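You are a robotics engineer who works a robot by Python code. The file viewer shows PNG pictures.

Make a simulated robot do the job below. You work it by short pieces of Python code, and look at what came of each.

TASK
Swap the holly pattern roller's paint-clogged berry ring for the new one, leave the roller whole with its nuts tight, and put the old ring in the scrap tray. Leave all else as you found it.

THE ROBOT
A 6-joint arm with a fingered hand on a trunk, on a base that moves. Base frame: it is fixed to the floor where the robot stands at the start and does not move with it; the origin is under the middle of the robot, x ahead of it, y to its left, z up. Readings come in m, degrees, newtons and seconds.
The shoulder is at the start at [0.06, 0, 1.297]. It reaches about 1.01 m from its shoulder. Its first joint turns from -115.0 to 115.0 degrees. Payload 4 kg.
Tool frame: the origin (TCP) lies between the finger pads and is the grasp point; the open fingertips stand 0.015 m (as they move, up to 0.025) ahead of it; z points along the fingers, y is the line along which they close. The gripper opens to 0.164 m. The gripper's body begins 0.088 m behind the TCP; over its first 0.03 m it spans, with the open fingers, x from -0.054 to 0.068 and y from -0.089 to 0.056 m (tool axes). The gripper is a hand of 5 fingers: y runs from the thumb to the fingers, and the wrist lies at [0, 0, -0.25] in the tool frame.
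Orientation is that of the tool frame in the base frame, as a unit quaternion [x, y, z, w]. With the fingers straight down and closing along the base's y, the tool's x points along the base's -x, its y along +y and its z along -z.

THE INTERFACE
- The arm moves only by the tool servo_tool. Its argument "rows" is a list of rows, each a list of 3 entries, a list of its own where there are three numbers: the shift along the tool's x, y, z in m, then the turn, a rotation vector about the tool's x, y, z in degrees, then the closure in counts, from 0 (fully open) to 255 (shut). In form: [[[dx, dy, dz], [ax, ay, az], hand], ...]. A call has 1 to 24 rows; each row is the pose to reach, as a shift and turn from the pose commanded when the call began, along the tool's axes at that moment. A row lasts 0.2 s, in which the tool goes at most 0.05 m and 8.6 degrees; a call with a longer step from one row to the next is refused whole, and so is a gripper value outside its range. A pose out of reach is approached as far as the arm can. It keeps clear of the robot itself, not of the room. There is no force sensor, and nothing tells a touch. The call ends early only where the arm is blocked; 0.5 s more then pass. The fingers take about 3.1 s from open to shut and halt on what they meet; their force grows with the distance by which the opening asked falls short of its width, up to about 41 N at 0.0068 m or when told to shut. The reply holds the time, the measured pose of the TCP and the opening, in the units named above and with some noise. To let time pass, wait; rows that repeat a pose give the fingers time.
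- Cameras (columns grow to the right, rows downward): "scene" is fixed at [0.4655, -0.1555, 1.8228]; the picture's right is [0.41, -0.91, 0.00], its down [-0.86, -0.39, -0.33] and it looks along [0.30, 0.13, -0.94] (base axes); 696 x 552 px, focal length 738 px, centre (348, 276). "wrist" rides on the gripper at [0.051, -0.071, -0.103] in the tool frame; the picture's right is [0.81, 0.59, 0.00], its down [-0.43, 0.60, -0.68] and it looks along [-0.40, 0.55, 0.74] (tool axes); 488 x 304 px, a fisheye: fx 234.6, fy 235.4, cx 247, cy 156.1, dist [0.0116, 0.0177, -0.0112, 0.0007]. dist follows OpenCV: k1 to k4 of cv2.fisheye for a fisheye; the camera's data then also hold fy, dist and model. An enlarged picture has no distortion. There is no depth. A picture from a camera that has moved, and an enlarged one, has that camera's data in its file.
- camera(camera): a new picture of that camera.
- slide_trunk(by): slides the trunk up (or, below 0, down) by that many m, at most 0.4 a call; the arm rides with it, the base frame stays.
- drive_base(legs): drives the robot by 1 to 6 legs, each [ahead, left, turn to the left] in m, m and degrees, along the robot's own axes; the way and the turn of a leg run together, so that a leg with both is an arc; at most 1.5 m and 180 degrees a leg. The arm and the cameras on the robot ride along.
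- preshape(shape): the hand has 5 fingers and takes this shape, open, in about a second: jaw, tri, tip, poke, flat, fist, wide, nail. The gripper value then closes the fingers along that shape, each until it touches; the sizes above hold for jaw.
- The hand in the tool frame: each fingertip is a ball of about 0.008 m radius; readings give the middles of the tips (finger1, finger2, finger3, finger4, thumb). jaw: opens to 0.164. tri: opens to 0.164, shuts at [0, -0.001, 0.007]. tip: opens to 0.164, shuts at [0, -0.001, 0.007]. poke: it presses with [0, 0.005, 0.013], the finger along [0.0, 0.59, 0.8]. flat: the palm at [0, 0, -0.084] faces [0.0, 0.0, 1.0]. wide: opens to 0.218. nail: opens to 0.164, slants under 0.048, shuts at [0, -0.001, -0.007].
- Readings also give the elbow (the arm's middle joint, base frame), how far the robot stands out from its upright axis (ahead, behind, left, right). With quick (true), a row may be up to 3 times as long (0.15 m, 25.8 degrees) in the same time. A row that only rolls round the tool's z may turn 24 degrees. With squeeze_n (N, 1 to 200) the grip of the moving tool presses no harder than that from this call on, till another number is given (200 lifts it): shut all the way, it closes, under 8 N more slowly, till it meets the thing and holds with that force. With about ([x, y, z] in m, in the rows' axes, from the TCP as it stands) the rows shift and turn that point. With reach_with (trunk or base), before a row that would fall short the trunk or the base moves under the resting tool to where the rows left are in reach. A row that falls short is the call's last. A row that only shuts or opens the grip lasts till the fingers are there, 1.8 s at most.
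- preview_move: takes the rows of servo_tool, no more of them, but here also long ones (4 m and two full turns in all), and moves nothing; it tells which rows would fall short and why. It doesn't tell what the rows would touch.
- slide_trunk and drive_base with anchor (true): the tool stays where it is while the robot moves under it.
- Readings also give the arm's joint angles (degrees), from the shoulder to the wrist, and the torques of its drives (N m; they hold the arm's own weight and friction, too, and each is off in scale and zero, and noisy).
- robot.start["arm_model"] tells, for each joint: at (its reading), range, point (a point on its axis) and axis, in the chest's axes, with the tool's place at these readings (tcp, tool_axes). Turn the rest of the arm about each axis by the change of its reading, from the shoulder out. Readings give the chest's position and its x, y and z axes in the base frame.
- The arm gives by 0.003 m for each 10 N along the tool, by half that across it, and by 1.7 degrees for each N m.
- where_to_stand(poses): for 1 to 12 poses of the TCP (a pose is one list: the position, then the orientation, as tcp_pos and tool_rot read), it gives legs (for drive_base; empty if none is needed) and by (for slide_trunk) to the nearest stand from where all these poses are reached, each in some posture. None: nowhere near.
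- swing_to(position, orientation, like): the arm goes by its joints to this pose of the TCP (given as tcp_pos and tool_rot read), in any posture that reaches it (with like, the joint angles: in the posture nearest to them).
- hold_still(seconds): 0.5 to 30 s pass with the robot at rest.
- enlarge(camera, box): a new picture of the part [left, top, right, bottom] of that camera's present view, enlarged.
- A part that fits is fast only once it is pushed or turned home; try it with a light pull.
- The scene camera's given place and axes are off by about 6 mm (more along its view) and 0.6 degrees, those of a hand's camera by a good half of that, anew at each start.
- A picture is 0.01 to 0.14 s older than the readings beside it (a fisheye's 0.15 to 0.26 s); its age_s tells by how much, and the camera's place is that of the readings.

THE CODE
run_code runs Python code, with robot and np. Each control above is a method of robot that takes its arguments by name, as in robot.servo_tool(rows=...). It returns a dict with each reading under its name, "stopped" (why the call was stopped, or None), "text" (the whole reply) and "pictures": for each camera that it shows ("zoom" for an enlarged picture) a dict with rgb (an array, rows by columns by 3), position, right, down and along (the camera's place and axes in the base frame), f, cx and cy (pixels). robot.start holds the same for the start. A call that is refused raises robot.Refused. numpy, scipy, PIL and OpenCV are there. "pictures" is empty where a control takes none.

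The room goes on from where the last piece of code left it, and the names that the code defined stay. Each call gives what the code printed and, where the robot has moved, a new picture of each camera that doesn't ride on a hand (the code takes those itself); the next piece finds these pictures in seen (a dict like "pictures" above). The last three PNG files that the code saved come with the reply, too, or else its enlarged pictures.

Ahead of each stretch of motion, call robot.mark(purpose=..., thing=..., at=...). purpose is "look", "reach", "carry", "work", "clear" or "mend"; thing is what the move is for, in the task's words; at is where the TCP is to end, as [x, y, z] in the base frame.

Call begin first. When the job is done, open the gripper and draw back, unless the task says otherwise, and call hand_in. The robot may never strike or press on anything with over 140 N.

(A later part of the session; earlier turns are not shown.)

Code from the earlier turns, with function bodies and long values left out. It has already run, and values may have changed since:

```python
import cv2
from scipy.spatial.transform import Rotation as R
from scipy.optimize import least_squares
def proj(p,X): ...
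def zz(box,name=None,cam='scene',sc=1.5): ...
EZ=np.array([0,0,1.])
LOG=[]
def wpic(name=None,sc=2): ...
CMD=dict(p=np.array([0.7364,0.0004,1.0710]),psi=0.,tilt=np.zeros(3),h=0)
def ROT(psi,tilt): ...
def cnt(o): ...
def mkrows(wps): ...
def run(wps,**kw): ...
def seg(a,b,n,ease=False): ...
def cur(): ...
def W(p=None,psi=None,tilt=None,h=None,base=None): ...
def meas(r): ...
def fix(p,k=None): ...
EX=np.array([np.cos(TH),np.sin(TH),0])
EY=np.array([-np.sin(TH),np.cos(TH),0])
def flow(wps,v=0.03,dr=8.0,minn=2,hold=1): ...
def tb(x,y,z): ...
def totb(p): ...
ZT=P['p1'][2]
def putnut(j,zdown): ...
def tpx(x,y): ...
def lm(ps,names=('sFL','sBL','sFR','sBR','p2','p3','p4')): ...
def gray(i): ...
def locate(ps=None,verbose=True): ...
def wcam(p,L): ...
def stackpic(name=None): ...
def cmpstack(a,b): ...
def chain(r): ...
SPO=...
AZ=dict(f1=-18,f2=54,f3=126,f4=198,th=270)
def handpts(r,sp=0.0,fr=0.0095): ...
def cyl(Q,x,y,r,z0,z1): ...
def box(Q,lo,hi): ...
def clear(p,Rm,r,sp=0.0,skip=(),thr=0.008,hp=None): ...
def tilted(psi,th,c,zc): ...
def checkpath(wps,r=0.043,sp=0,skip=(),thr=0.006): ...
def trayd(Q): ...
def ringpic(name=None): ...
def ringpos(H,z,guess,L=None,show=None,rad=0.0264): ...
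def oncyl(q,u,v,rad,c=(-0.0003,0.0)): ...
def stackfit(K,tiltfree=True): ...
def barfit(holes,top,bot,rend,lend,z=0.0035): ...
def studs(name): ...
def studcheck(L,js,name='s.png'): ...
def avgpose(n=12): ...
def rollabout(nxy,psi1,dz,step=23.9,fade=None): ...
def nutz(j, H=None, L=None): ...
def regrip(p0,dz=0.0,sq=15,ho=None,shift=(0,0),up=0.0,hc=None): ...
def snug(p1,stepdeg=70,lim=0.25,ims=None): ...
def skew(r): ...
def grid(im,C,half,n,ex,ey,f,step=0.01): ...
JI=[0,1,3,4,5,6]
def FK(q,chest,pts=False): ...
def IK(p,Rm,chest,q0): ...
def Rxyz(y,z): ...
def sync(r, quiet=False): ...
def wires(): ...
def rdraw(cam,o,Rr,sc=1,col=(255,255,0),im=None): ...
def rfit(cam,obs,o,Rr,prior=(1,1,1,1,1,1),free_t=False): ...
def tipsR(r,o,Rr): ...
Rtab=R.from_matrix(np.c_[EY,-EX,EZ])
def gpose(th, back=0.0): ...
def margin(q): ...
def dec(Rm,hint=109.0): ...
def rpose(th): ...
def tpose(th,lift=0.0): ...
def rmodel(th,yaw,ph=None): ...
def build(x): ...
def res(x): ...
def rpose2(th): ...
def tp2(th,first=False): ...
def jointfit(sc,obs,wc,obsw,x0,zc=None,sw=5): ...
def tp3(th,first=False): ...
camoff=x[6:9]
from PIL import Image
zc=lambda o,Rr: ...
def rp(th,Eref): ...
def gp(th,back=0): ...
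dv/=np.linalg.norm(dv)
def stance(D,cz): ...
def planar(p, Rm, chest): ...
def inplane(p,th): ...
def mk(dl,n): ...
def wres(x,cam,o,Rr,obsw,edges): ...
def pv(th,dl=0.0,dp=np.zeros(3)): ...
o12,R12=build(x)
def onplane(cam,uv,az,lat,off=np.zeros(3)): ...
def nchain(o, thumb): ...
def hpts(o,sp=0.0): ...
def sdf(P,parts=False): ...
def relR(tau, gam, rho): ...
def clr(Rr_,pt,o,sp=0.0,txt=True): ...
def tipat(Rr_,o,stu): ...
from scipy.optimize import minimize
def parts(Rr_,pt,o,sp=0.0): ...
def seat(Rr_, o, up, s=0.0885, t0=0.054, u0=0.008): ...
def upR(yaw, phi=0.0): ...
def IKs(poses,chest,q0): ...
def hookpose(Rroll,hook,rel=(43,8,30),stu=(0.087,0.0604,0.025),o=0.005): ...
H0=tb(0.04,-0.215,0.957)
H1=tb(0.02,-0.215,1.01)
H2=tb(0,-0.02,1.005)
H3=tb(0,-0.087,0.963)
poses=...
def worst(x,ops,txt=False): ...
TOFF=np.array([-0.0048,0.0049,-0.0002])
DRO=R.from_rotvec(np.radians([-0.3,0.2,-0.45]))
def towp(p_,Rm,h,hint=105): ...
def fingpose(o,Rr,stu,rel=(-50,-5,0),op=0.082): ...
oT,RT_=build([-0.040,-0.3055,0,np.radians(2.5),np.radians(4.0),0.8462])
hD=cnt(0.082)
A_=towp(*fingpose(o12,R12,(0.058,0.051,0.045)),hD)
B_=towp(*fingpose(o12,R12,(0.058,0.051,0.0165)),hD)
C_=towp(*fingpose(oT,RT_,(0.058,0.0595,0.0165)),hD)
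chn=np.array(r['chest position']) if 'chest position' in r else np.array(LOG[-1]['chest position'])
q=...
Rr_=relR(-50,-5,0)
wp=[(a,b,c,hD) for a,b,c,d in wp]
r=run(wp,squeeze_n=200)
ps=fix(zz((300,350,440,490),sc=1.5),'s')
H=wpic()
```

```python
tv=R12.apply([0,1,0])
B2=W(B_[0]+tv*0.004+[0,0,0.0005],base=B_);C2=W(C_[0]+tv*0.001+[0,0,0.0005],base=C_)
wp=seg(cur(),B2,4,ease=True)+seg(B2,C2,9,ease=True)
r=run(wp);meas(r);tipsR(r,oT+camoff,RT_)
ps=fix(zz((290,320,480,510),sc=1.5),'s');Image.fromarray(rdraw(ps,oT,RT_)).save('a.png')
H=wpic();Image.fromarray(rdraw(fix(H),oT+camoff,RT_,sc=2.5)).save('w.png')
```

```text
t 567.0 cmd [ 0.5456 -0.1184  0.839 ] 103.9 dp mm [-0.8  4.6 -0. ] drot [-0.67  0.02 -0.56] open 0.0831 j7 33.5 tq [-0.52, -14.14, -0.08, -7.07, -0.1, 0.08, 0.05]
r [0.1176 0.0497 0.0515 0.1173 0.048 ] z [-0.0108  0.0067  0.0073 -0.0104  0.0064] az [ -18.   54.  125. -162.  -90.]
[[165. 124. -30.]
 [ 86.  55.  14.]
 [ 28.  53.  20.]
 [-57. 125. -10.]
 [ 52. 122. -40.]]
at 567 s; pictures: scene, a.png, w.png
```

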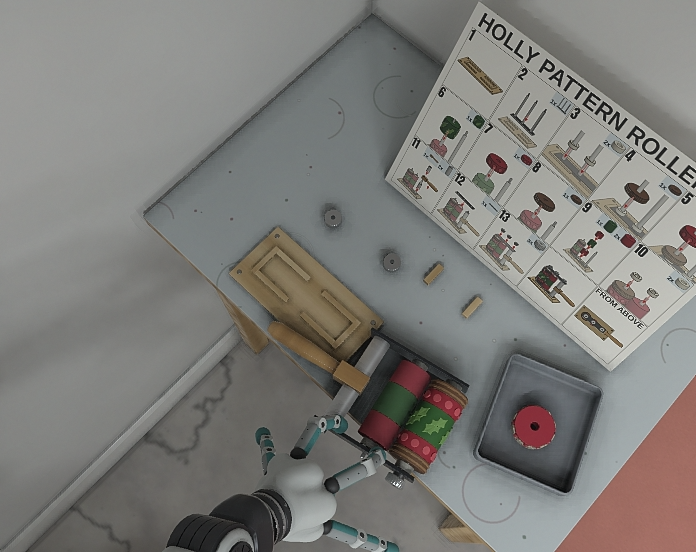

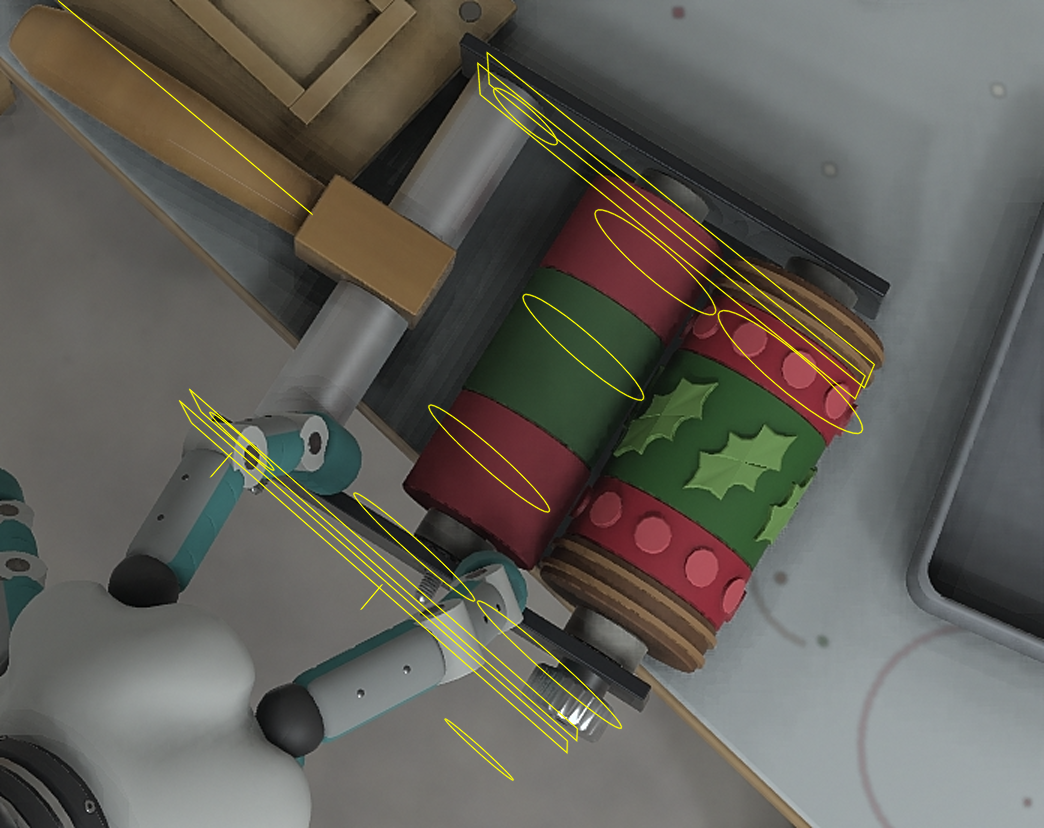

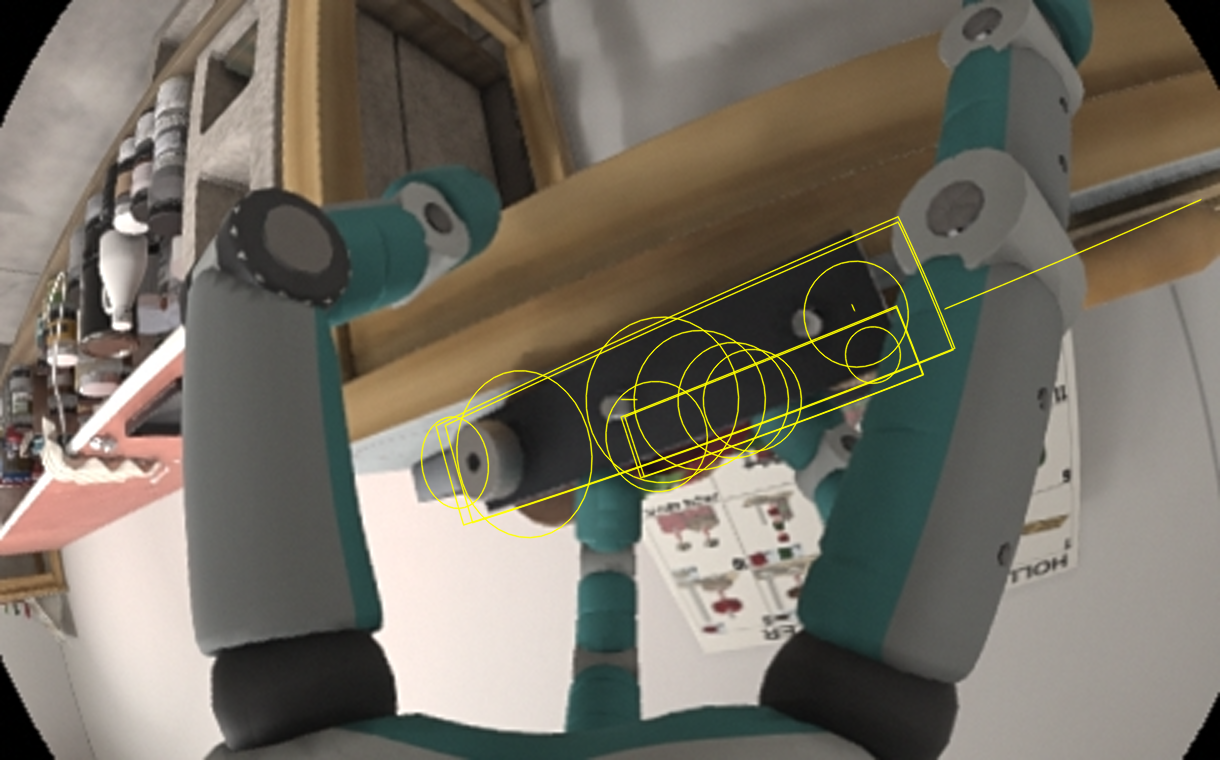

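```python
obs=[((0.1317,-0.0713,0.01685),(467,33)),((0.1317,-0.0668,0.01685),(461,42)),((-0.019,0.0668,0.01685),(649,688)),((-0.019,0.0713,0.01685),(643,699)),((-0.019,-0.0713,0.01685),(890,286)),((-0.019,-0.0668,0.01685),(884,297)),((0.258,0,0),(17,24)),((0,0.0879,0),(560,718)),((0.0524,0.0802,0),(423,598))]
obsw=[((0,0.0879,0),(473/2.5,461/2.5)),((0.1317,0.0713,-0.01685),(850/2.5,231/2.5)),((0.1127,0.0802,0),(803/2.5,324/2.5)),((0.0524,0.0802,0),(607/2.5,408/2.5))]
x0=np.array([-0.02,-0.305,0,np.radians(10),0.06,0.846,0,0.002,0.001])
x=jointfit(ps,obs,fix(H),obsw,x0,zc=zc,sw=2)
o13,R13=build(x)
Image.fromarray(rdraw(ps,o13,R13)).save('a.png')
Image.fromarray(rdraw(fix(H),o13+x[6:9],R13,sc=2.5)).save('w.png')
tipsR(r,o13+x[6:9],R13)
def tedge(o,Rr,s): return (totb(o+Rr.apply([s,0,-0.02]))[0]+0.0755)/-(Rr.apply([0,1,0])@EX)
print([(s,round(tedge(o13,R13,s),4)) for s in (-0.024,0,0.055,0.088,0.13)])
for q in [(0.1317,-0.0713,-0.01685),(-0.019,-0.0713,-0.01685),(0.258,0,0)]: print(q,np.array(totb(o13+R13.apply(q))))
```

```text
cost 3.2 [-0.0198 -0.3041] th,yaw,ph [-0.44 10.42  4.03] z 0.8461 cam off [-0.2  1.   0.7]
r [0.1176 0.0497 0.0515 0.1173 0.048 ] z [-0.0108  0.0067  0.0073 -0.0104  0.0064] az [ -18.   54.  125. -162.  -90.]
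[[184. 122. -27.]
 [ 96.  63.  16.]
 [ 38.  69.  22.]
 [-36. 152.  -7.]
 [ 72. 135. -37.]]
[(-0.024, np.float64(0.0614)), (0, np.float64(0.057)), (0.055, np.float64(0.047)), (0.088, np.float64(0.0409)), (0.13, np.float64(0.0333))]
(0.1317, -0.0713, -0.01685) [ 0.027  -0.1632  0.8206]
(-0.019, -0.0713, -0.01685) [ 0.0541 -0.311   0.8312]
(0.258, 0, 0) [-0.0662 -0.051   0.828 ]
at 567 s; pictures: a.png, w.png
```

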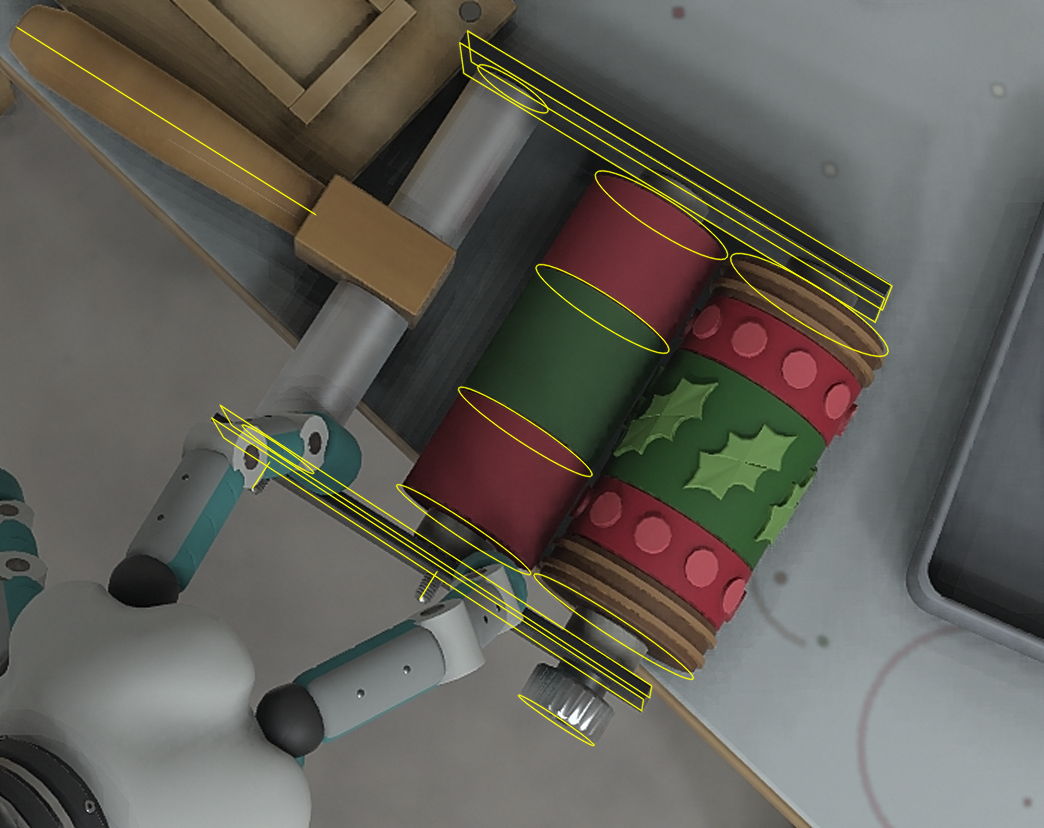

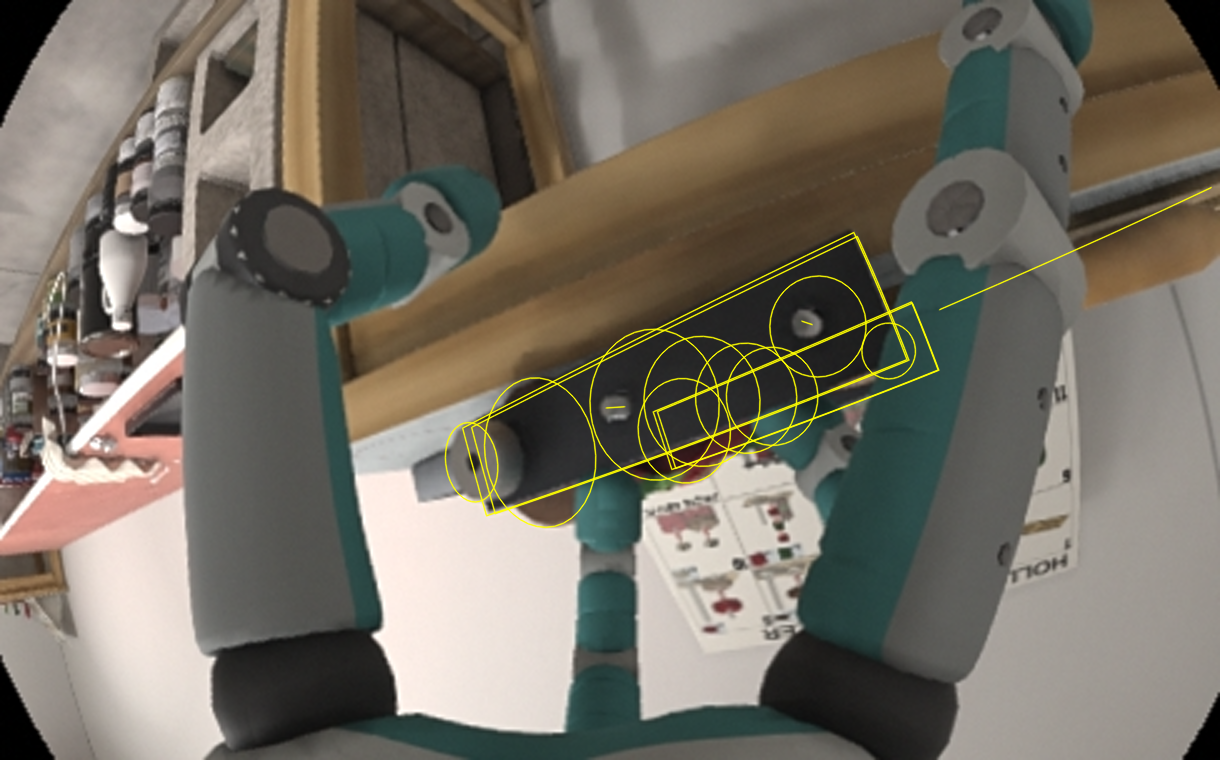

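```python
tv=R13.apply([0,1,0]);tv[2]=0;hv=R13.apply([1,0,0]);hv[2]=0
D_=W(CMD['p']+tv*0.011-hv*0.003+[0,0,-0.0025])
wp=seg(cur(),D_,4,ease=True)+[D_]
E_=W(D_[0]-tv*0.002+[0,0,0.024],base=D_)
wp+=seg(D_,E_,3,ease=True)
r=run(wp);meas(r);tipsR(r,o13+camoff,R13)
ps=fix(zz((290,320,480,510),sc=1.5),'s');Image.fromarray(rdraw(ps,o13+tv*0.009,R13)).save('a.png')
H=wpic();Image.fromarray(rdraw(fix(H),o13+tv*0.009+camoff,R13,sc=2.5)).save('w.png')
```

```text
t 569.8 cmd [ 0.5363 -0.12    0.8605] 103.9 dp mm [-2.7  2.7  0.3] drot [-0.67  0.02 -0.56] open 0.0817 j7 26.7 tq [0.2, -13.61, -0.29, -9.2, -0.26, -0.59, 0.03]
r [0.1177 0.0493 0.0493 0.1173 0.048 ] z [-0.0107  0.0064  0.006  -0.0104  0.0064] az [ -18.   55.  127. -162.  -90.]
[[176. 132.  -7.]
 [ 88.  73.  37.]
 [ 30.  82.  42.]
 [-44. 162.  14.]
 [ 64. 145. -16.]]
at 570 s; pictures: scene, a.png, w.png
```

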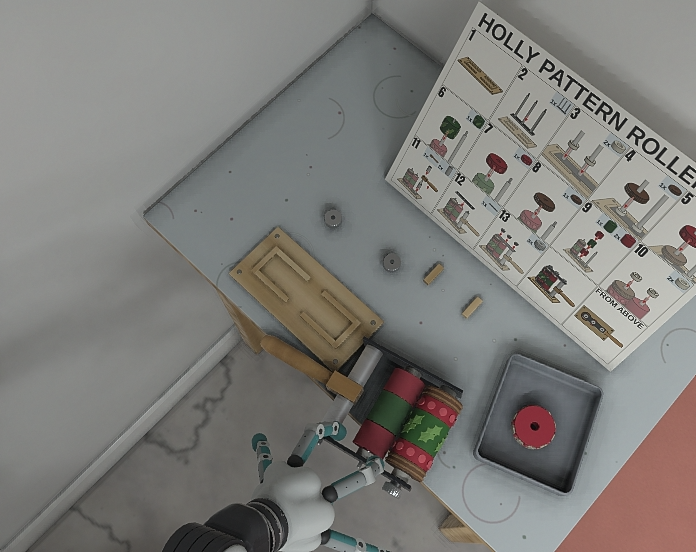

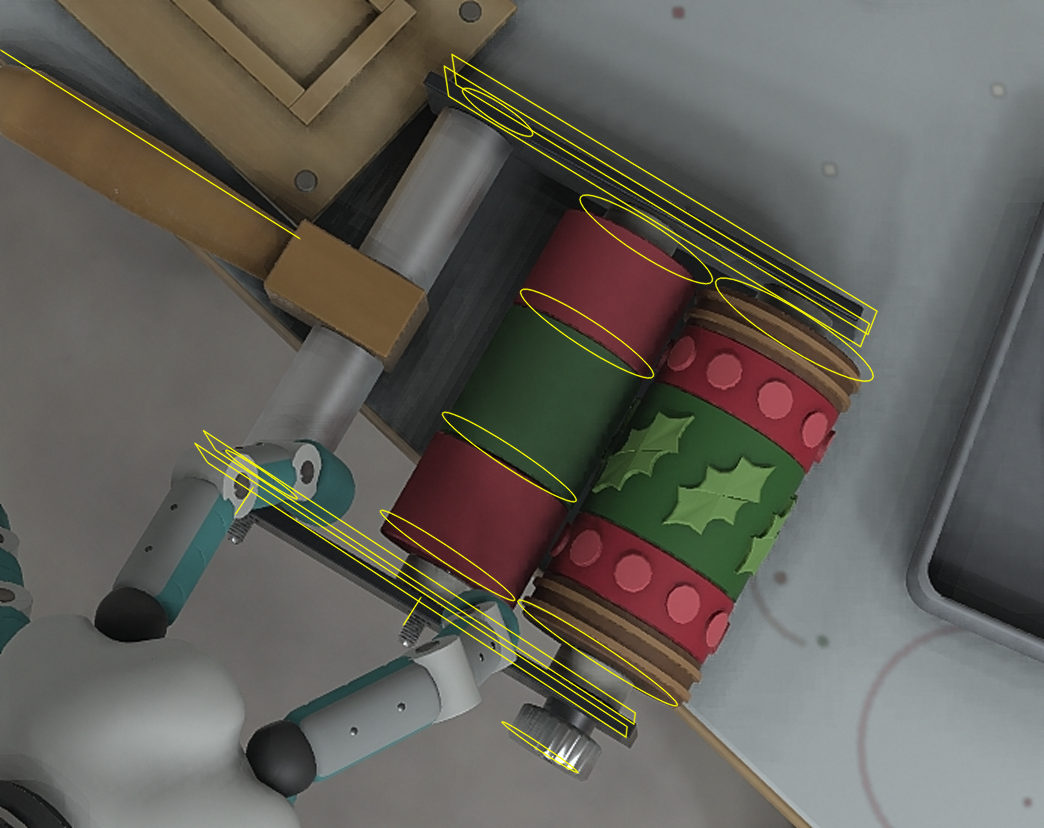

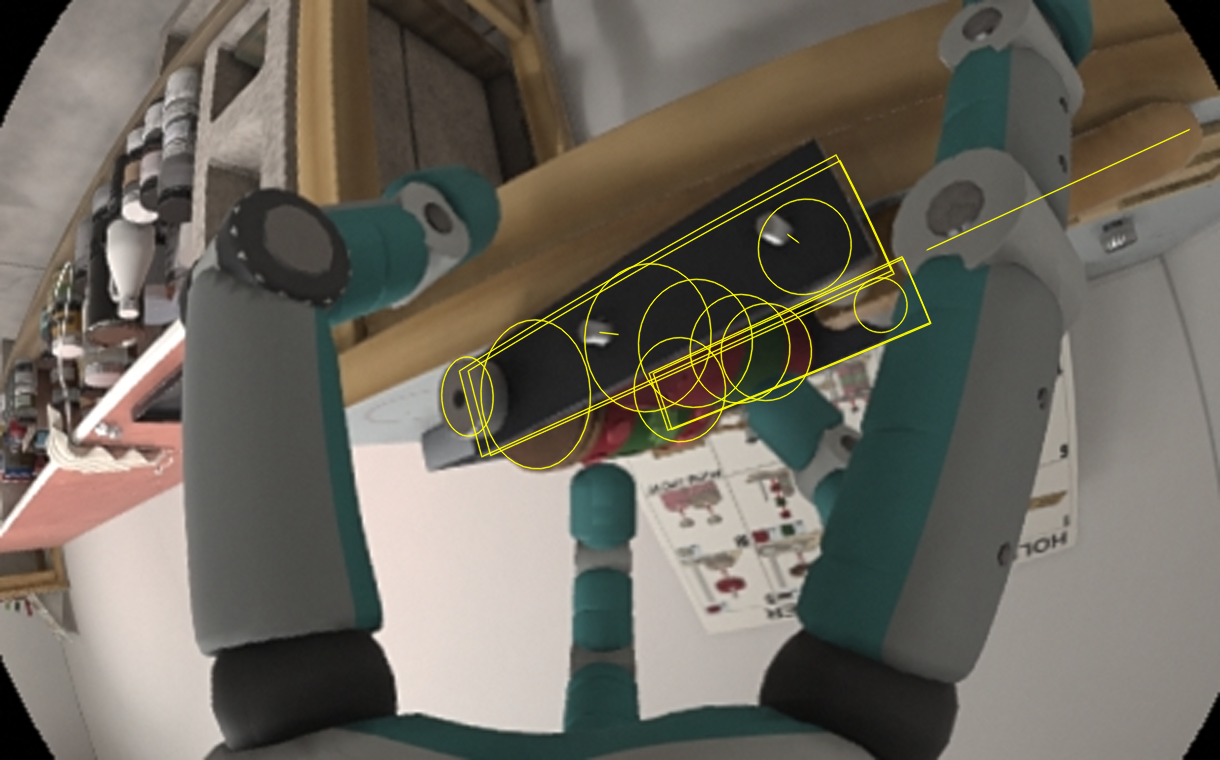

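```python
obs=[((0.1317,-0.0713,0.01685),(430,72)),((0.1317,-0.0668,0.01685),(425,81)),((-0.019,0.0668,0.01685),(637,727)),((-0.019,0.0713,0.01685),(631,738)),((-0.019,-0.0713,0.01685),(864,307)),((-0.019,-0.0668,0.01685),(858,318)),((0,0.0879,0),(546,757)),((0.0524,0.0802,0),(405,644)),((0.1127,0.0802,0),(234,541))]
obsw=[((0,0.0879,0),(459/2.5,398/2.5)),((0.1317,0.0713,-0.01685),(814/2.5,139/2.5)),((0.1127,0.0802,0),(768/2.5,225/2.5)),((0.0524,0.0802,0),(588/2.5,333/2.5))]
x0=np.array([-0.03,-0.305,0,np.radians(12),0.06,0.846,0,0.002,0.001])
x=jointfit(ps,obs,fix(H),obsw,x0,zc=lambda o,Rr:[(o[2]-0.8462)/0.0007,(Rr.apply([0,1,0])[2])/0.03],sw=2)
o14,R14=build(x);camoff=x[6:9].copy()
Image.fromarray(rdraw(ps,o14,R14)).save('a.png')
Image.fromarray(rdraw(fix(H),o14+x[6:9],R14,sc=2.5)).save('w.png')
print([(s,round(tedge(o14,R14,s),4)) for s in (-0.024,0,0.055,0.088,0.13,0.2)])
for q in [(0.1317,-0.0713,-0.01685),(-0.019,-0.0713,-0.01685),(0.258,0,0)]: print(q,np.array(totb(o14+R14.apply(q))))
def tabsdf(P):
    X=np.array([(P-tb(0,0,0))@EX,P[:,2]]).T;a=-0.0755-X[:,0];b=X[:,1]-ZT
    return np.minimum(np.maximum(a,b),0)+np.hypot(np.maximum(a,0),np.maximum(b,0))
def tabclr(p_,Rm,o_,sp=0):
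    return {f:round(1000*(tabsdf(Rm.apply(q)+p_)-rad).min(),1) for f,(q,rad) in hpts(o_,sp).items()}
for rel,stu in (((0,9,10),(88,50,-3)),((0,11,5),(88,50,-3)),((-4,13,3),(88,49,-3)),((0,13,0),(88,49,-3))):
    Rr_=relR(*rel);pt=tipat(Rr_,0.008,np.array(stu)/1000);p_=o14+R14.apply(pt);Rm=R14*Rr_
    print(rel,clr(Rr_,pt,0.008),tabclr(p_,Rm,0.046),IK(p_,Rm,chn,[16,22,0,135,0,-64,-5]))
```

```text
cost 3.9 [-0.031 -0.306] th,yaw,ph [-0.9  12.76  5.37] z 0.8464 cam off [0.4 2.5 1.3]
[(-0.024, np.float64(0.0517)), (0, np.float64(0.0463)), (0.055, np.float64(0.034)), (0.088, np.float64(0.0266)), (0.13, np.float64(0.0172)), (0.2, np.float64(0.0016))]
(0.1317, -0.0713, -0.01685) [ 0.0103 -0.1638  0.8184]
(-0.019, -0.0713, -0.01685) [ 0.0433 -0.3102  0.8325]
(0.258, 0, 0) [-0.0874 -0.0554  0.8222]
(0, 9, 10) f1 han 8.8 | f2 tube 12.4 | f3 ink 1.4 | f4 nut0 4.4 | th tube 2.3 top 2.5 ink 3.2 {'f1': np.float64(20.8), 'f2': np.float64(56.3), 'f3': np.float64(53.4), 'f4': np.float64(9.5), 'th': np.float64(13.9)} (array([ 13.1,  23.3,   0. , 131.1,   3.6, -64.6,   2.1]), np.float64(0.0))
(0, 11, 5) f1 han 18.3 | f2 top 12.1 | f3 ink 0.5 | f4 nut0 5.7 | th tube 2.3 top 2.4 ink 3.2 {'f1': np.float64(31.2), 'f2': np.float64(57.3), 'f3': np.float64(52.0), 'f4': np.float64(-0.1), 'th': np.float64(14.0)} (array([ 16.4,  23.4,   0. , 131. ,  -5.5, -64.9,   8. ]), np.float64(0.0))
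(-4, 13, 3) f1 han 22.7 | f2 ink 12.7 | f3 ink -0.7 | f4 nut0 5.2 | th top 1.3 tube 2.2 ink 3.2 {'f1': np.float64(36.3), 'f2': np.float64(56.3), 'f3': np.float64(49.7), 'f4': np.float64(-3.5), 'th': np.float64(14.5)} (array([ 18. ,  21.3,   0. , 130.5, -10.7, -58.7,  12.6]), np.float64(0.0))
(0, 13, 0) f1 top 26.4 | f2 top 12.4 | f3 ink -0.4 | f4 pat 4.6 | th tube 2.2 top 3.0 ink 3.2 {'f1': np.float64(40.6), 'f2': np.float64(57.8), 'f3': np.float64(50.4), 'f4': np.float64(-10.4), 'th': np.float64(13.2)} (array([ 19.5,  24.2,   0. , 130.2, -14.4, -65.9,  13.7]), np.float64(0.0))
at 570 s; pictures: a.png, w.png
```

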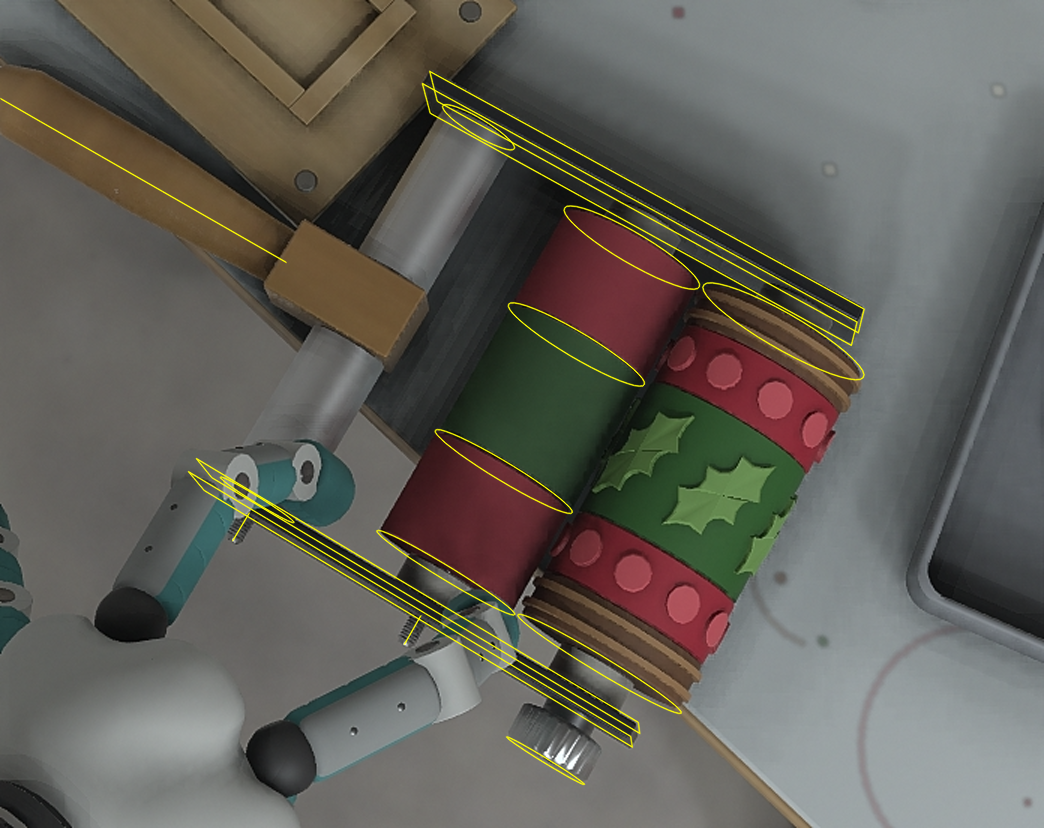

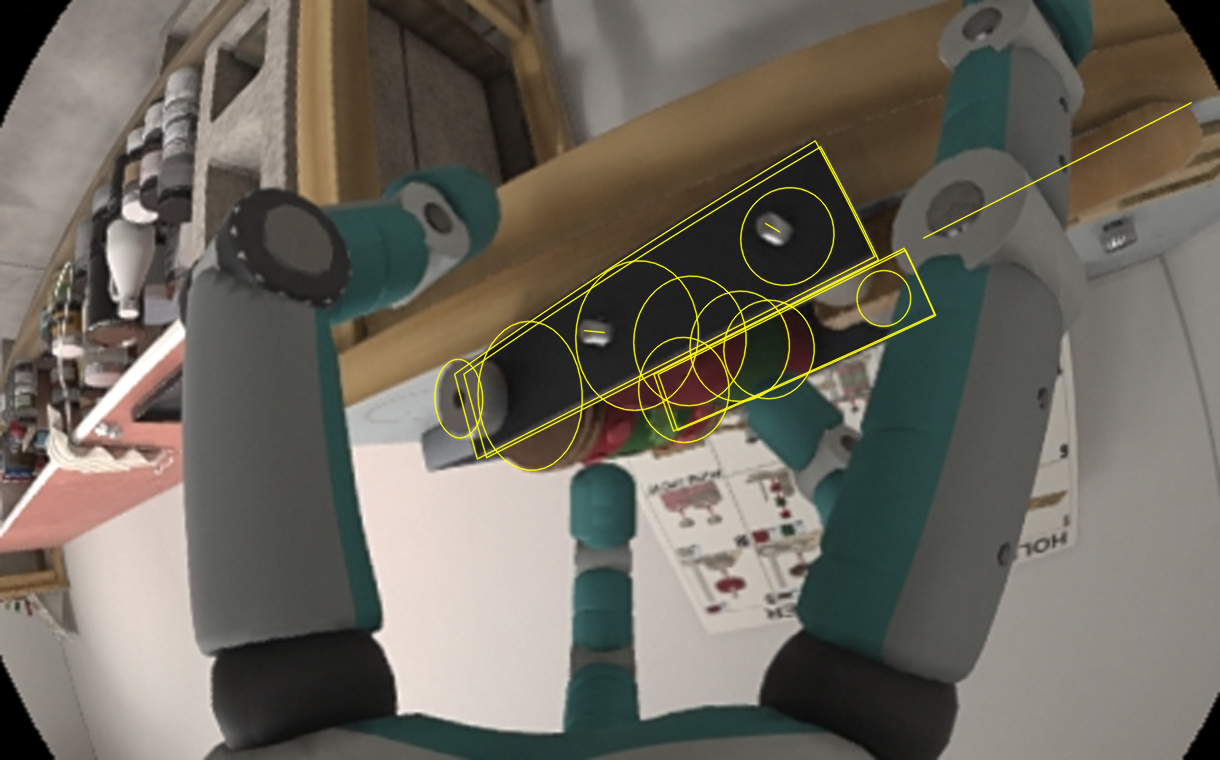

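```python
REL0=(0,9.5,9);STU0=np.array([0.0885,0.049,-0.002]);OG=0.006
TOFF=np.array([-0.0042,0.0012,-0.0012]);DRO=R.from_rotvec(np.radians([-0.45,0.15,-0.45]))
Rr_=relR(*REL0);pt0=tipat(Rr_,OG,STU0);pH=o14+R14.apply(pt0);RH=R14*Rr_
print(clr(Rr_,pt0,OG))
PRE=towp(pH-RH.apply([0,0,0.042])-EZ*0.003,RH,cnt(0.046));print(PRE,totb(PRE[0]))
SH=chn+np.array([0.0583,-0.001,0])
def mk2(dl,n):
    a=cur();b=PRE;out=[];t0=np.linalg.norm(a[2]);t1=np.linalg.norm(b[2])
    for k in range(1,n+1):
        s=k/n;e=s*s*(3-2*s);p_=a[0]*(1-e)+b[0]*e-dv*0.012*np.sin(np.pi*s);th=t0+(t1-t0)*(0.35*s+0.65*e)
        ti=R.from_rotvec(EZ*np.radians(dl)).apply(inplane(p_,th));k0=np.clip(1-s/0.22,0,1);k1=np.clip((s-0.6)/0.4,0,1)
        t_=ti*(1-k0-k1)+a[2]/t0*th*k0+b[2]/t1*th*k1
        out.append((p_,a[1]*(1-e)+b[1]*e,t_,a[3]+(b[3]-a[3])*np.clip((s-0.3)/0.5,0,1)))
    return out
for n in (13,14):
    for dl in (-0.8,-0.5,-0.2,0.1,0.4):
        print(n,dl,robot.preview_move(rows=mkrows(mk2(dl,n)))['text'][:100].replace('\n',' '))
q=LOG[-1]['joint angles']
for w_ in mk2(0,14):
    Rm=ROT(w_[1],w_[2])*DRO;q,c=IK(w_[0],ROT(w_[1],w_[2]),chn,q);op=0.1642*(1-w_[3]/255)
    print(q,round(1000*min(parts(R14.inv()*Rm,R14.inv().apply(w_[0]+TOFF-o14),op).values()),1))
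```

```text
f1 han 9.6 | f2 tube 11.7 | f3 ink 1.7 | f4 nut0 4.8 | th tube 1.6 top 2.3 ink 3.7
(array([ 0.5565, -0.0981,  0.8511]), np.float64(110.13992802469762), array([-23.9488, -86.5276,   0.    ]), 184) [-0.1276 -0.2343  0.8511]
13 -0.8 every row is in reach fingertips at the last pose, as now bent (base frame): [[0.573, 0.019, 0.823],
13 -0.5 every row is in reach fingertips at the last pose, as now bent (base frame): [[0.573, 0.019, 0.823],
13 -0.2 every row is in reach fingertips at the last pose, as now bent (base frame): [[0.573, 0.019, 0.823],
13 0.1 every row is in reach fingertips at the last pose, as now bent (base frame): [[0.573, 0.019, 0.823],
13 0.4 would fall short: row 4, 5, 6, 7, 8, 9 (row 4: the arm can't take that pose from this posture; short
14 -0.8 every row is in reach fingertips at the last pose, as now bent (base frame): [[0.573, 0.019, 0.823],
14 -0.5 every row is in reach fingertips at the last pose, as now bent (base frame): [[0.573, 0.019, 0.823],
14 -0.2 every row is in reach fingertips at the last pose, as now bent (base frame): [[0.573, 0.019, 0.823],
14 0.1 every row is in reach fingertips at the last pose, as now bent (base frame): [[0.573, 0.019, 0.823],
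14 0.4 every row is in reach fingertips at the last pose, as now bent (base frame): [[0.573, 0.019, 0.823],
[ 13.8   3.5   0.  120.7 -26.3  15.8  22.9] 14.9
[ 15.    2.4   0.  123.2 -21.7  10.7  18.9] 17.1
[ 16.4   1.6   0.  126.   -5.    4.4   3. ] 17.8
[ 16.3   1.2   0.  128.7   2.3  -1.7  -3.5] 19.6
[ 16.    1.3   0.  131.4   0.4  -8.7  -0.8] 20.6
[ 15.8   1.9   0.  133.9   0.2 -16.3   0.3] 21.0
[ 15.5   3.2   0.  136.    0.1 -24.3   1.3] 20.8
[ 15.2   5.1   0.  137.6   0.1 -32.4   2.3] 20.0
[ 14.9   7.6   0.  138.6   0.2 -40.4   3.1] 18.6
[ 14.6  10.4   0.  139.1   0.5 -47.9   3.6] 27.4
[ 14.2  13.3   0.  139.    0.9 -54.6   3.9] 24.3
[ 13.9  15.9   0.  138.7   1.4 -60.1   4. ] 19.1
[ 13.6  18.2   0.  138.1   1.9 -64.3   4. ] 14.5
[ 13.4  19.8   0.  137.5   2.3 -67.    3.7] 10.8
at 570 s; pictures: scene
```

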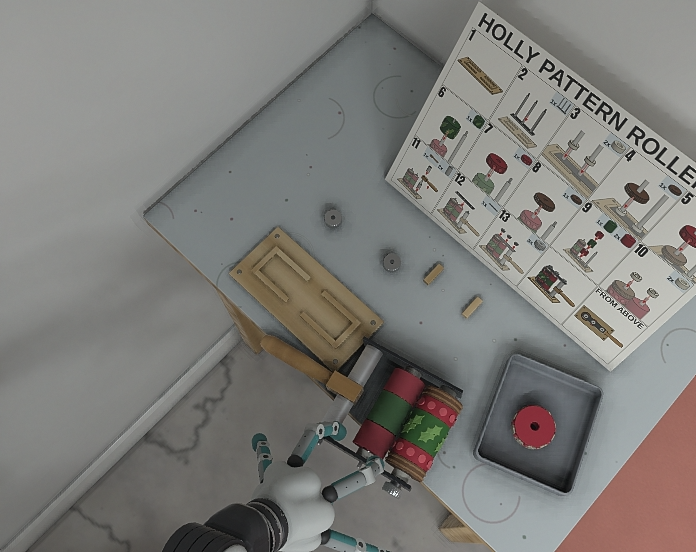

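```python
robot.mark(purpose='mend',thing='holly pattern roller',at=[float(v) for v in pH])
wp=mk2(-0.3,14)
r=run(wp+[wp[-1]],squeeze_n=12);meas(r);print(r['joint angles'],(np.array(r['fingertips'])*1000).round(1).tolist())
def hdraw(im,cam,p_,Rm,o_,sc=1,col=(0,255,255)):
    for f,az in AZ.items():
        c=SPO if f in('f1','f4') else nchain(o_,f=='th');a=np.radians(az)
        for (rr_,z_),rad in zip(c[:3],(0.0095,0.0087,0.0105)):
            X=Rm.apply([rr_*np.cos(a),rr_*np.sin(a),z_])+p_;dd=np.dot(X-cam['position'],cam['along'])
            if dd<0.03: continue
            uv=proj(cam,X)[0]*sc;cv2.circle(im,(int(uv[0]),int(uv[1])),int(rad*cam['f']*sc/dd),col,1,cv2.LINE_AA)
    return im
def tool(r): return np.array(r['tcp_pos']),R.from_quat(r['tool_rot'])
pr,Rr2=tool(r)
ps=fix(zz((290,380,440,530),sc=1.5),'s');Image.fromarray(hdraw(rdraw(ps,o14,R14),ps,pr-camoff,Rr2,0.046)).save('a.png')
Hz=fix(zz((130,40,370,240),cam='wrist',sc=2.4));Image.fromarray(hdraw(rdraw(Hz,o14+camoff,R14),Hz,pr,Rr2,0.046)).save('b.png')
```

```text
t 573.2 cmd [ 0.5565 -0.0981  0.8511] 110.1 dp mm [-3.7  3.2 -0.9] drot [-0.22  0.36 -0.1 ] open 0.0475 j7 3.9 tq [-0.31, -15.64, 0.05, -5.84, -0.18, -1.34, 0.05]
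[13.0, 19.5, 0.0, 138.4, 2.0, -68.0, 3.9] [[109.6, -35.5, -7.4], [17.7, 24.9, -8.4], [-18.7, 24.8, -7.4], [-113.2, -36.4, -11.1], [0.4, -31.5, -7.7]]
at 573 s; pictures: scene, a.png, b.png
```

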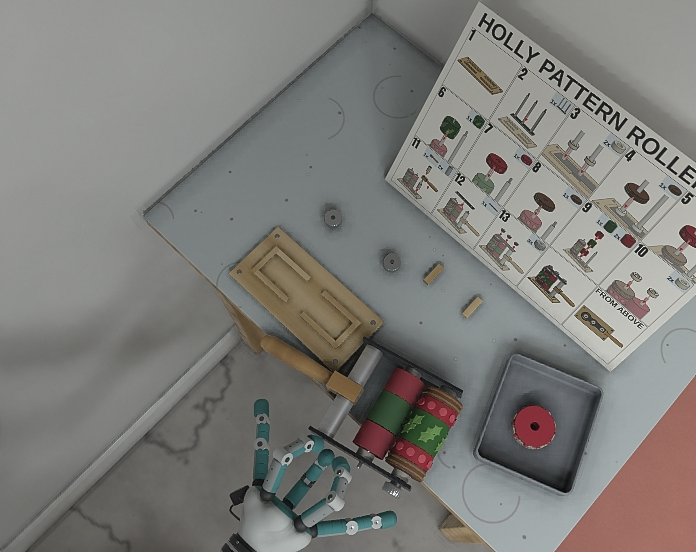

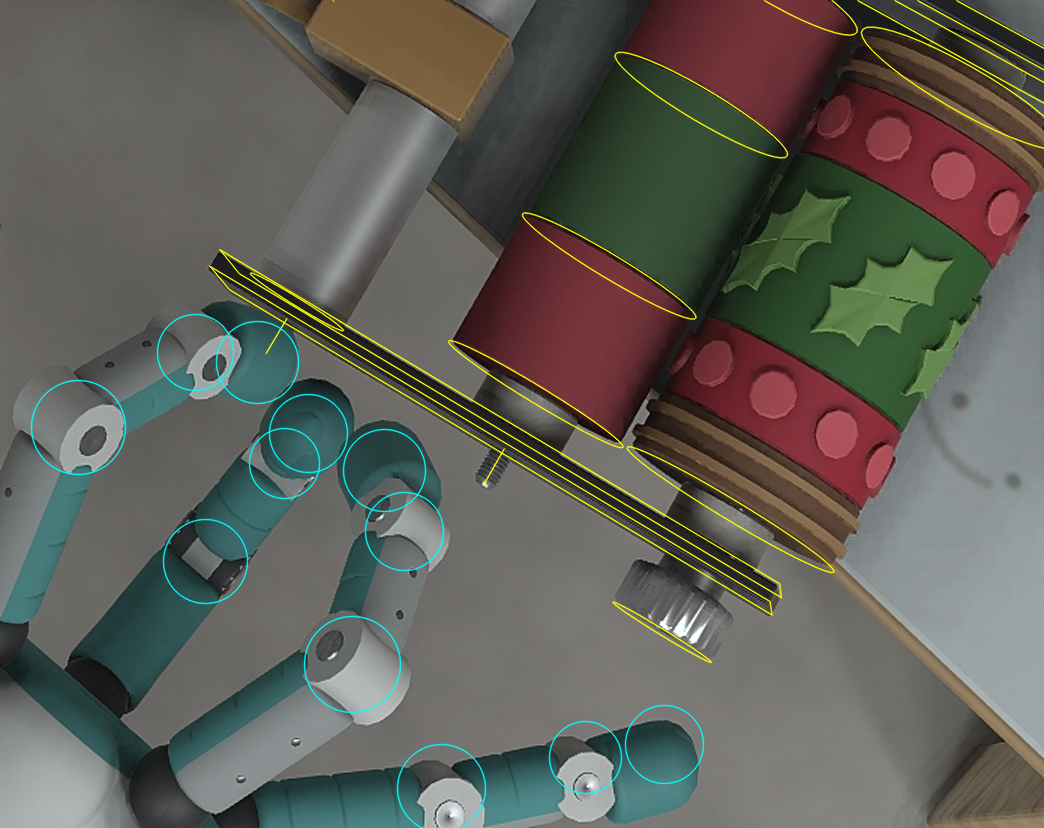

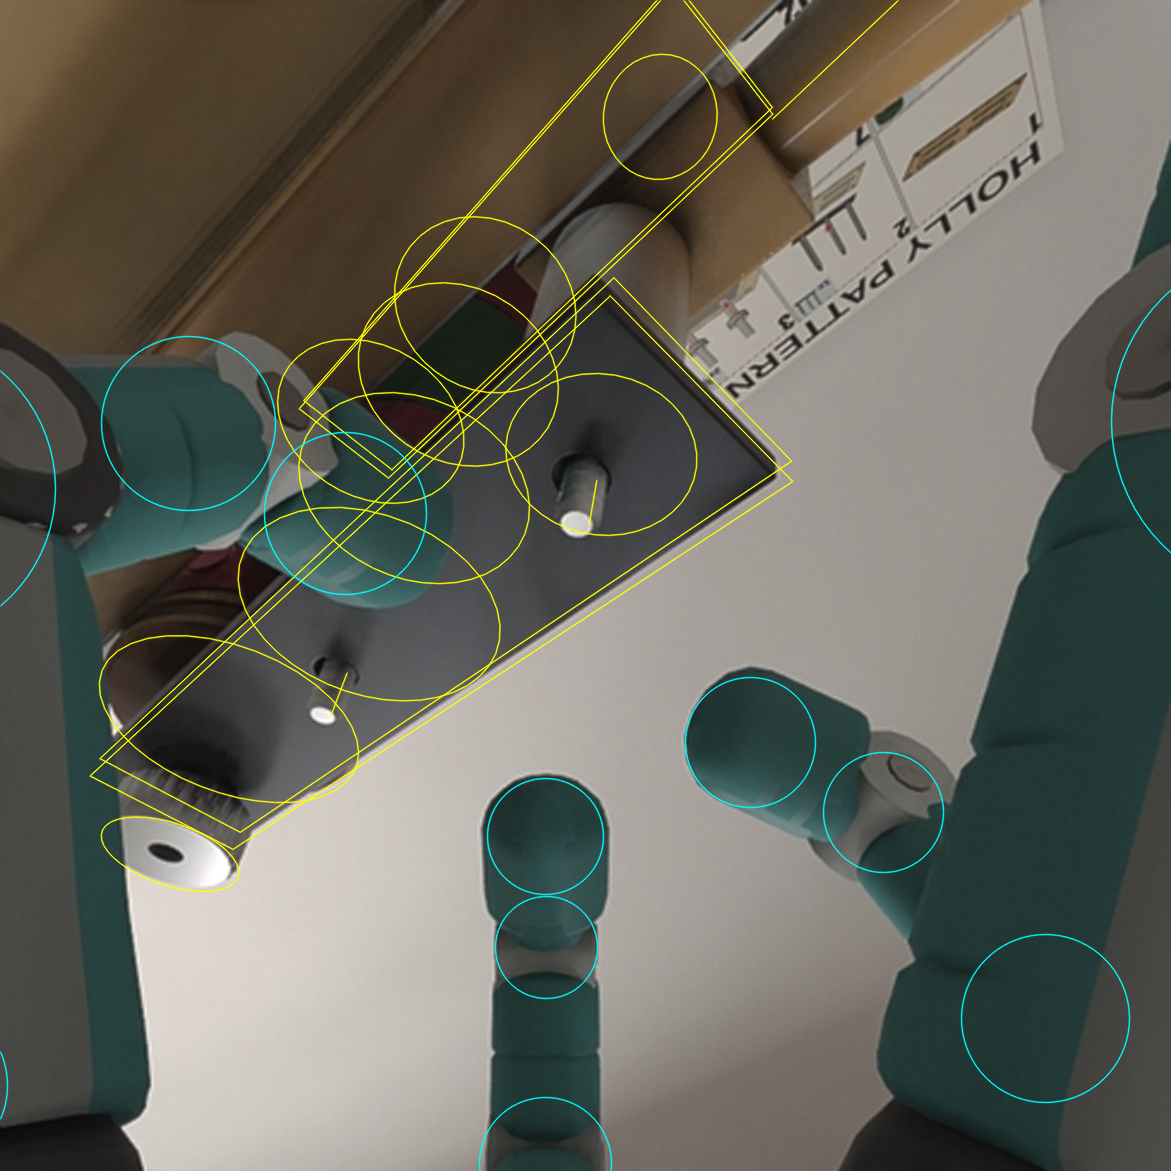

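```python
def nchain(o,thumb):
    rt=(o+0.016)/2+(0.0006 if thumb else 0.0)
    if o>0.055:
        c=chain(rt).copy();c[0,0]+=0.003 if thumb else 0.001;return c
    k=np.clip((0.03-o)/0.025,-1,1);an=np.radians(70+4*k)
    tip=np.array([rt+(0.004 if thumb else 0.001),-0.007 if thumb else -0.0065]);dip=tip+0.0213*np.array([np.sin(an),-np.cos(an)]);m=np.array([0.047,-0.088])
    L1,L2=0.0483,0.0328;d=np.linalg.norm(dip-m);a=(L1**2-L2**2+d*d)/(2*d);hh=np.sqrt(max(L1**2-a*a,0));e=(dip-m)/d
    return np.array([tip,dip,m+a*e+hh*np.array([e[1],-e[0]]),m])
obsw=[((0.1127,0.0802,0),(576,523)),((0.0524,0.0802,0),(323,715)),((0,0.0879,0),(166,852)),((0.1317,0.0713,0.01685),(777,478))]
for dt in (0.0,0.002):
    so=least_squares(lambda x:wres(np.r_[x[0],dt,x[1:]],Hz,o14+camoff,R14,obsw,[]),np.zeros(5),x_scale=0.001)
    print(dt,so.x[:2]*1000,np.degrees(so.x[2:]),so.cost)
oW=o14+camoff+R14.apply([so.x[0],0.0015,so.x[1]]);RW=R14*R.from_rotvec(so.x[2:]*[1,1,0])
Rrel_now=RW.inv()*Rr2;pt_now=RW.inv().apply(pr-oW)
c=nchain(0.046,True)[0];print('thumb now',Rrel_now.apply([0,-c[0],c[1]])+pt_now)
for stu in ((0.0885,0.049,-0.002),(0.088,0.049,-0.001),(0.088,0.048,0.0)):
    pt=tipat(Rrel_now,OG,stu);print(stu,(pt-pt_now)*1000)
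    for o_ in (0.046,0.025,OG): print('   ',o_,clr(Rrel_now,pt,o_))
```

```text
0.0 [-1.4503 -0.9018] [ 0.1439  0.2675 -0.0455] 1.0367127823406004
0.002 [-0.4611 -1.347 ] [ 0.1223  0.4578 -0.1993] 6.676756070272854
thumb now [ 0.0985  0.0879 -0.0206]
(0.0885, 0.049, -0.002) [ -6.4397 -38.9275  -1.0771]
    0.046 f1 han 11.1 | f2 tube 21.7 | f3 ink 4.4 | f4 nut0 8.1 | th tube 7.4 top 8.8 ink 12.7
    0.025 f1 han 11.1 | f2 tube 14.8 | f3 ink 0.9 | f4 nut0 8.1 | th tube 2.7 top 5.4 ink 7.0
    0.006 f1 han 11.1 | f2 tube 10.1 | f3 ink 0.2 | f4 nut0 8.1 | th tube 1.5 top 2.0 ink 3.7
(0.088, 0.049, -0.001) [ -6.9397 -38.9275  -0.0771]
    0.046 f1 han 11.1 | f2 tube 22.8 | f3 ink 5.3 | f4 nut0 7.0 | th tube 7.0 top 8.4 ink 11.8
    0.025 f1 han 11.1 | f2 tube 15.9 | f3 ink 1.5 | f4 nut0 7.0 | th tube 2.7 top 5.1 ink 6.2
    0.006 f1 han 11.1 | f2 tube 11.2 | f3 ink 0.6 | f4 nut0 7.0 | th top 1.2 tube 1.8 ink 3.1
(0.088, 0.048, 0.0) [ -6.9397 -39.9275   0.9229]
    0.046 f1 han 10.0 | f2 tube 23.8 | f3 ink 6.2 | f4 nut0 5.9 | th tube 6.4 top 8.9 ink 11.4
    0.025 f1 han 10.0 | f2 tube 16.8 | f3 ink 2.3 | f4 nut0 5.9 | th tube 2.3 top 5.7 ink 6.0
    0.006 f1 han 10.0 | f2 tube 12.0 | f3 ink 1.3 | f4 nut0 5.9 | th top 0.9 tube 1.6 ink 3.1
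at 573 s; pictures: none, as the robot has not moved
```

```python
d_=RW.apply([-0.0065,-0.040,0.0005])
r=run(flow([W(CMD['p']+d_)],v=0.012,hold=1));meas(r);print((np.array(r['fingertips'])*1000).round(1).tolist())
pr,Rr2=tool(r)
ps=fix(zz((290,380,440,530),sc=1.5),'s');Image.fromarray(hdraw(rdraw(ps,o14,R14),ps,pr-camoff,Rr2,0.046)).save('a.png')
Hz=fix(zz((130,60,370,260),cam='wrist',sc=2.4));Image.fromarray(hdraw(rdraw(Hz,oW,RW),Hz,pr,Rr2,0.046)).save('b.png')
Rrel_now=RW.inv()*Rr2;pt_now=RW.inv().apply(pr-oW);c=nchain(OG,True)[0];print('thumb when shut',Rrel_now.apply([0,-c[0],c[1]])+pt_now);print(clr(Rrel_now,pt_now,OG))
```

```text
t 574.8 cmd [ 0.5955 -0.1089  0.8528] 110.1 dp mm [-5.5  4.6 -0.6] drot [0.04 0.35 0.1 ] open 0.0475 j7 3.9 tq [0.44, -17.81, -0.12, -8.34, -0.07, -1.8, 0.07]
[[111.5, -36.9, -9.3], [17.7, 24.9, -8.4], [-18.7, 24.8, -7.4], [-113.2, -36.4, -11.1], [0.3, -30.2, -8.8]]
thumb when shut [0.0897 0.0499 0.0001]
f1 han 12.0 | f2 tube 11.0 | f3 ink 2.4 | f4 nut0 6.9 | th top -0.4 tube -0.1 ink 4.8
at 575 s; pictures: scene, a.png, b.png
```

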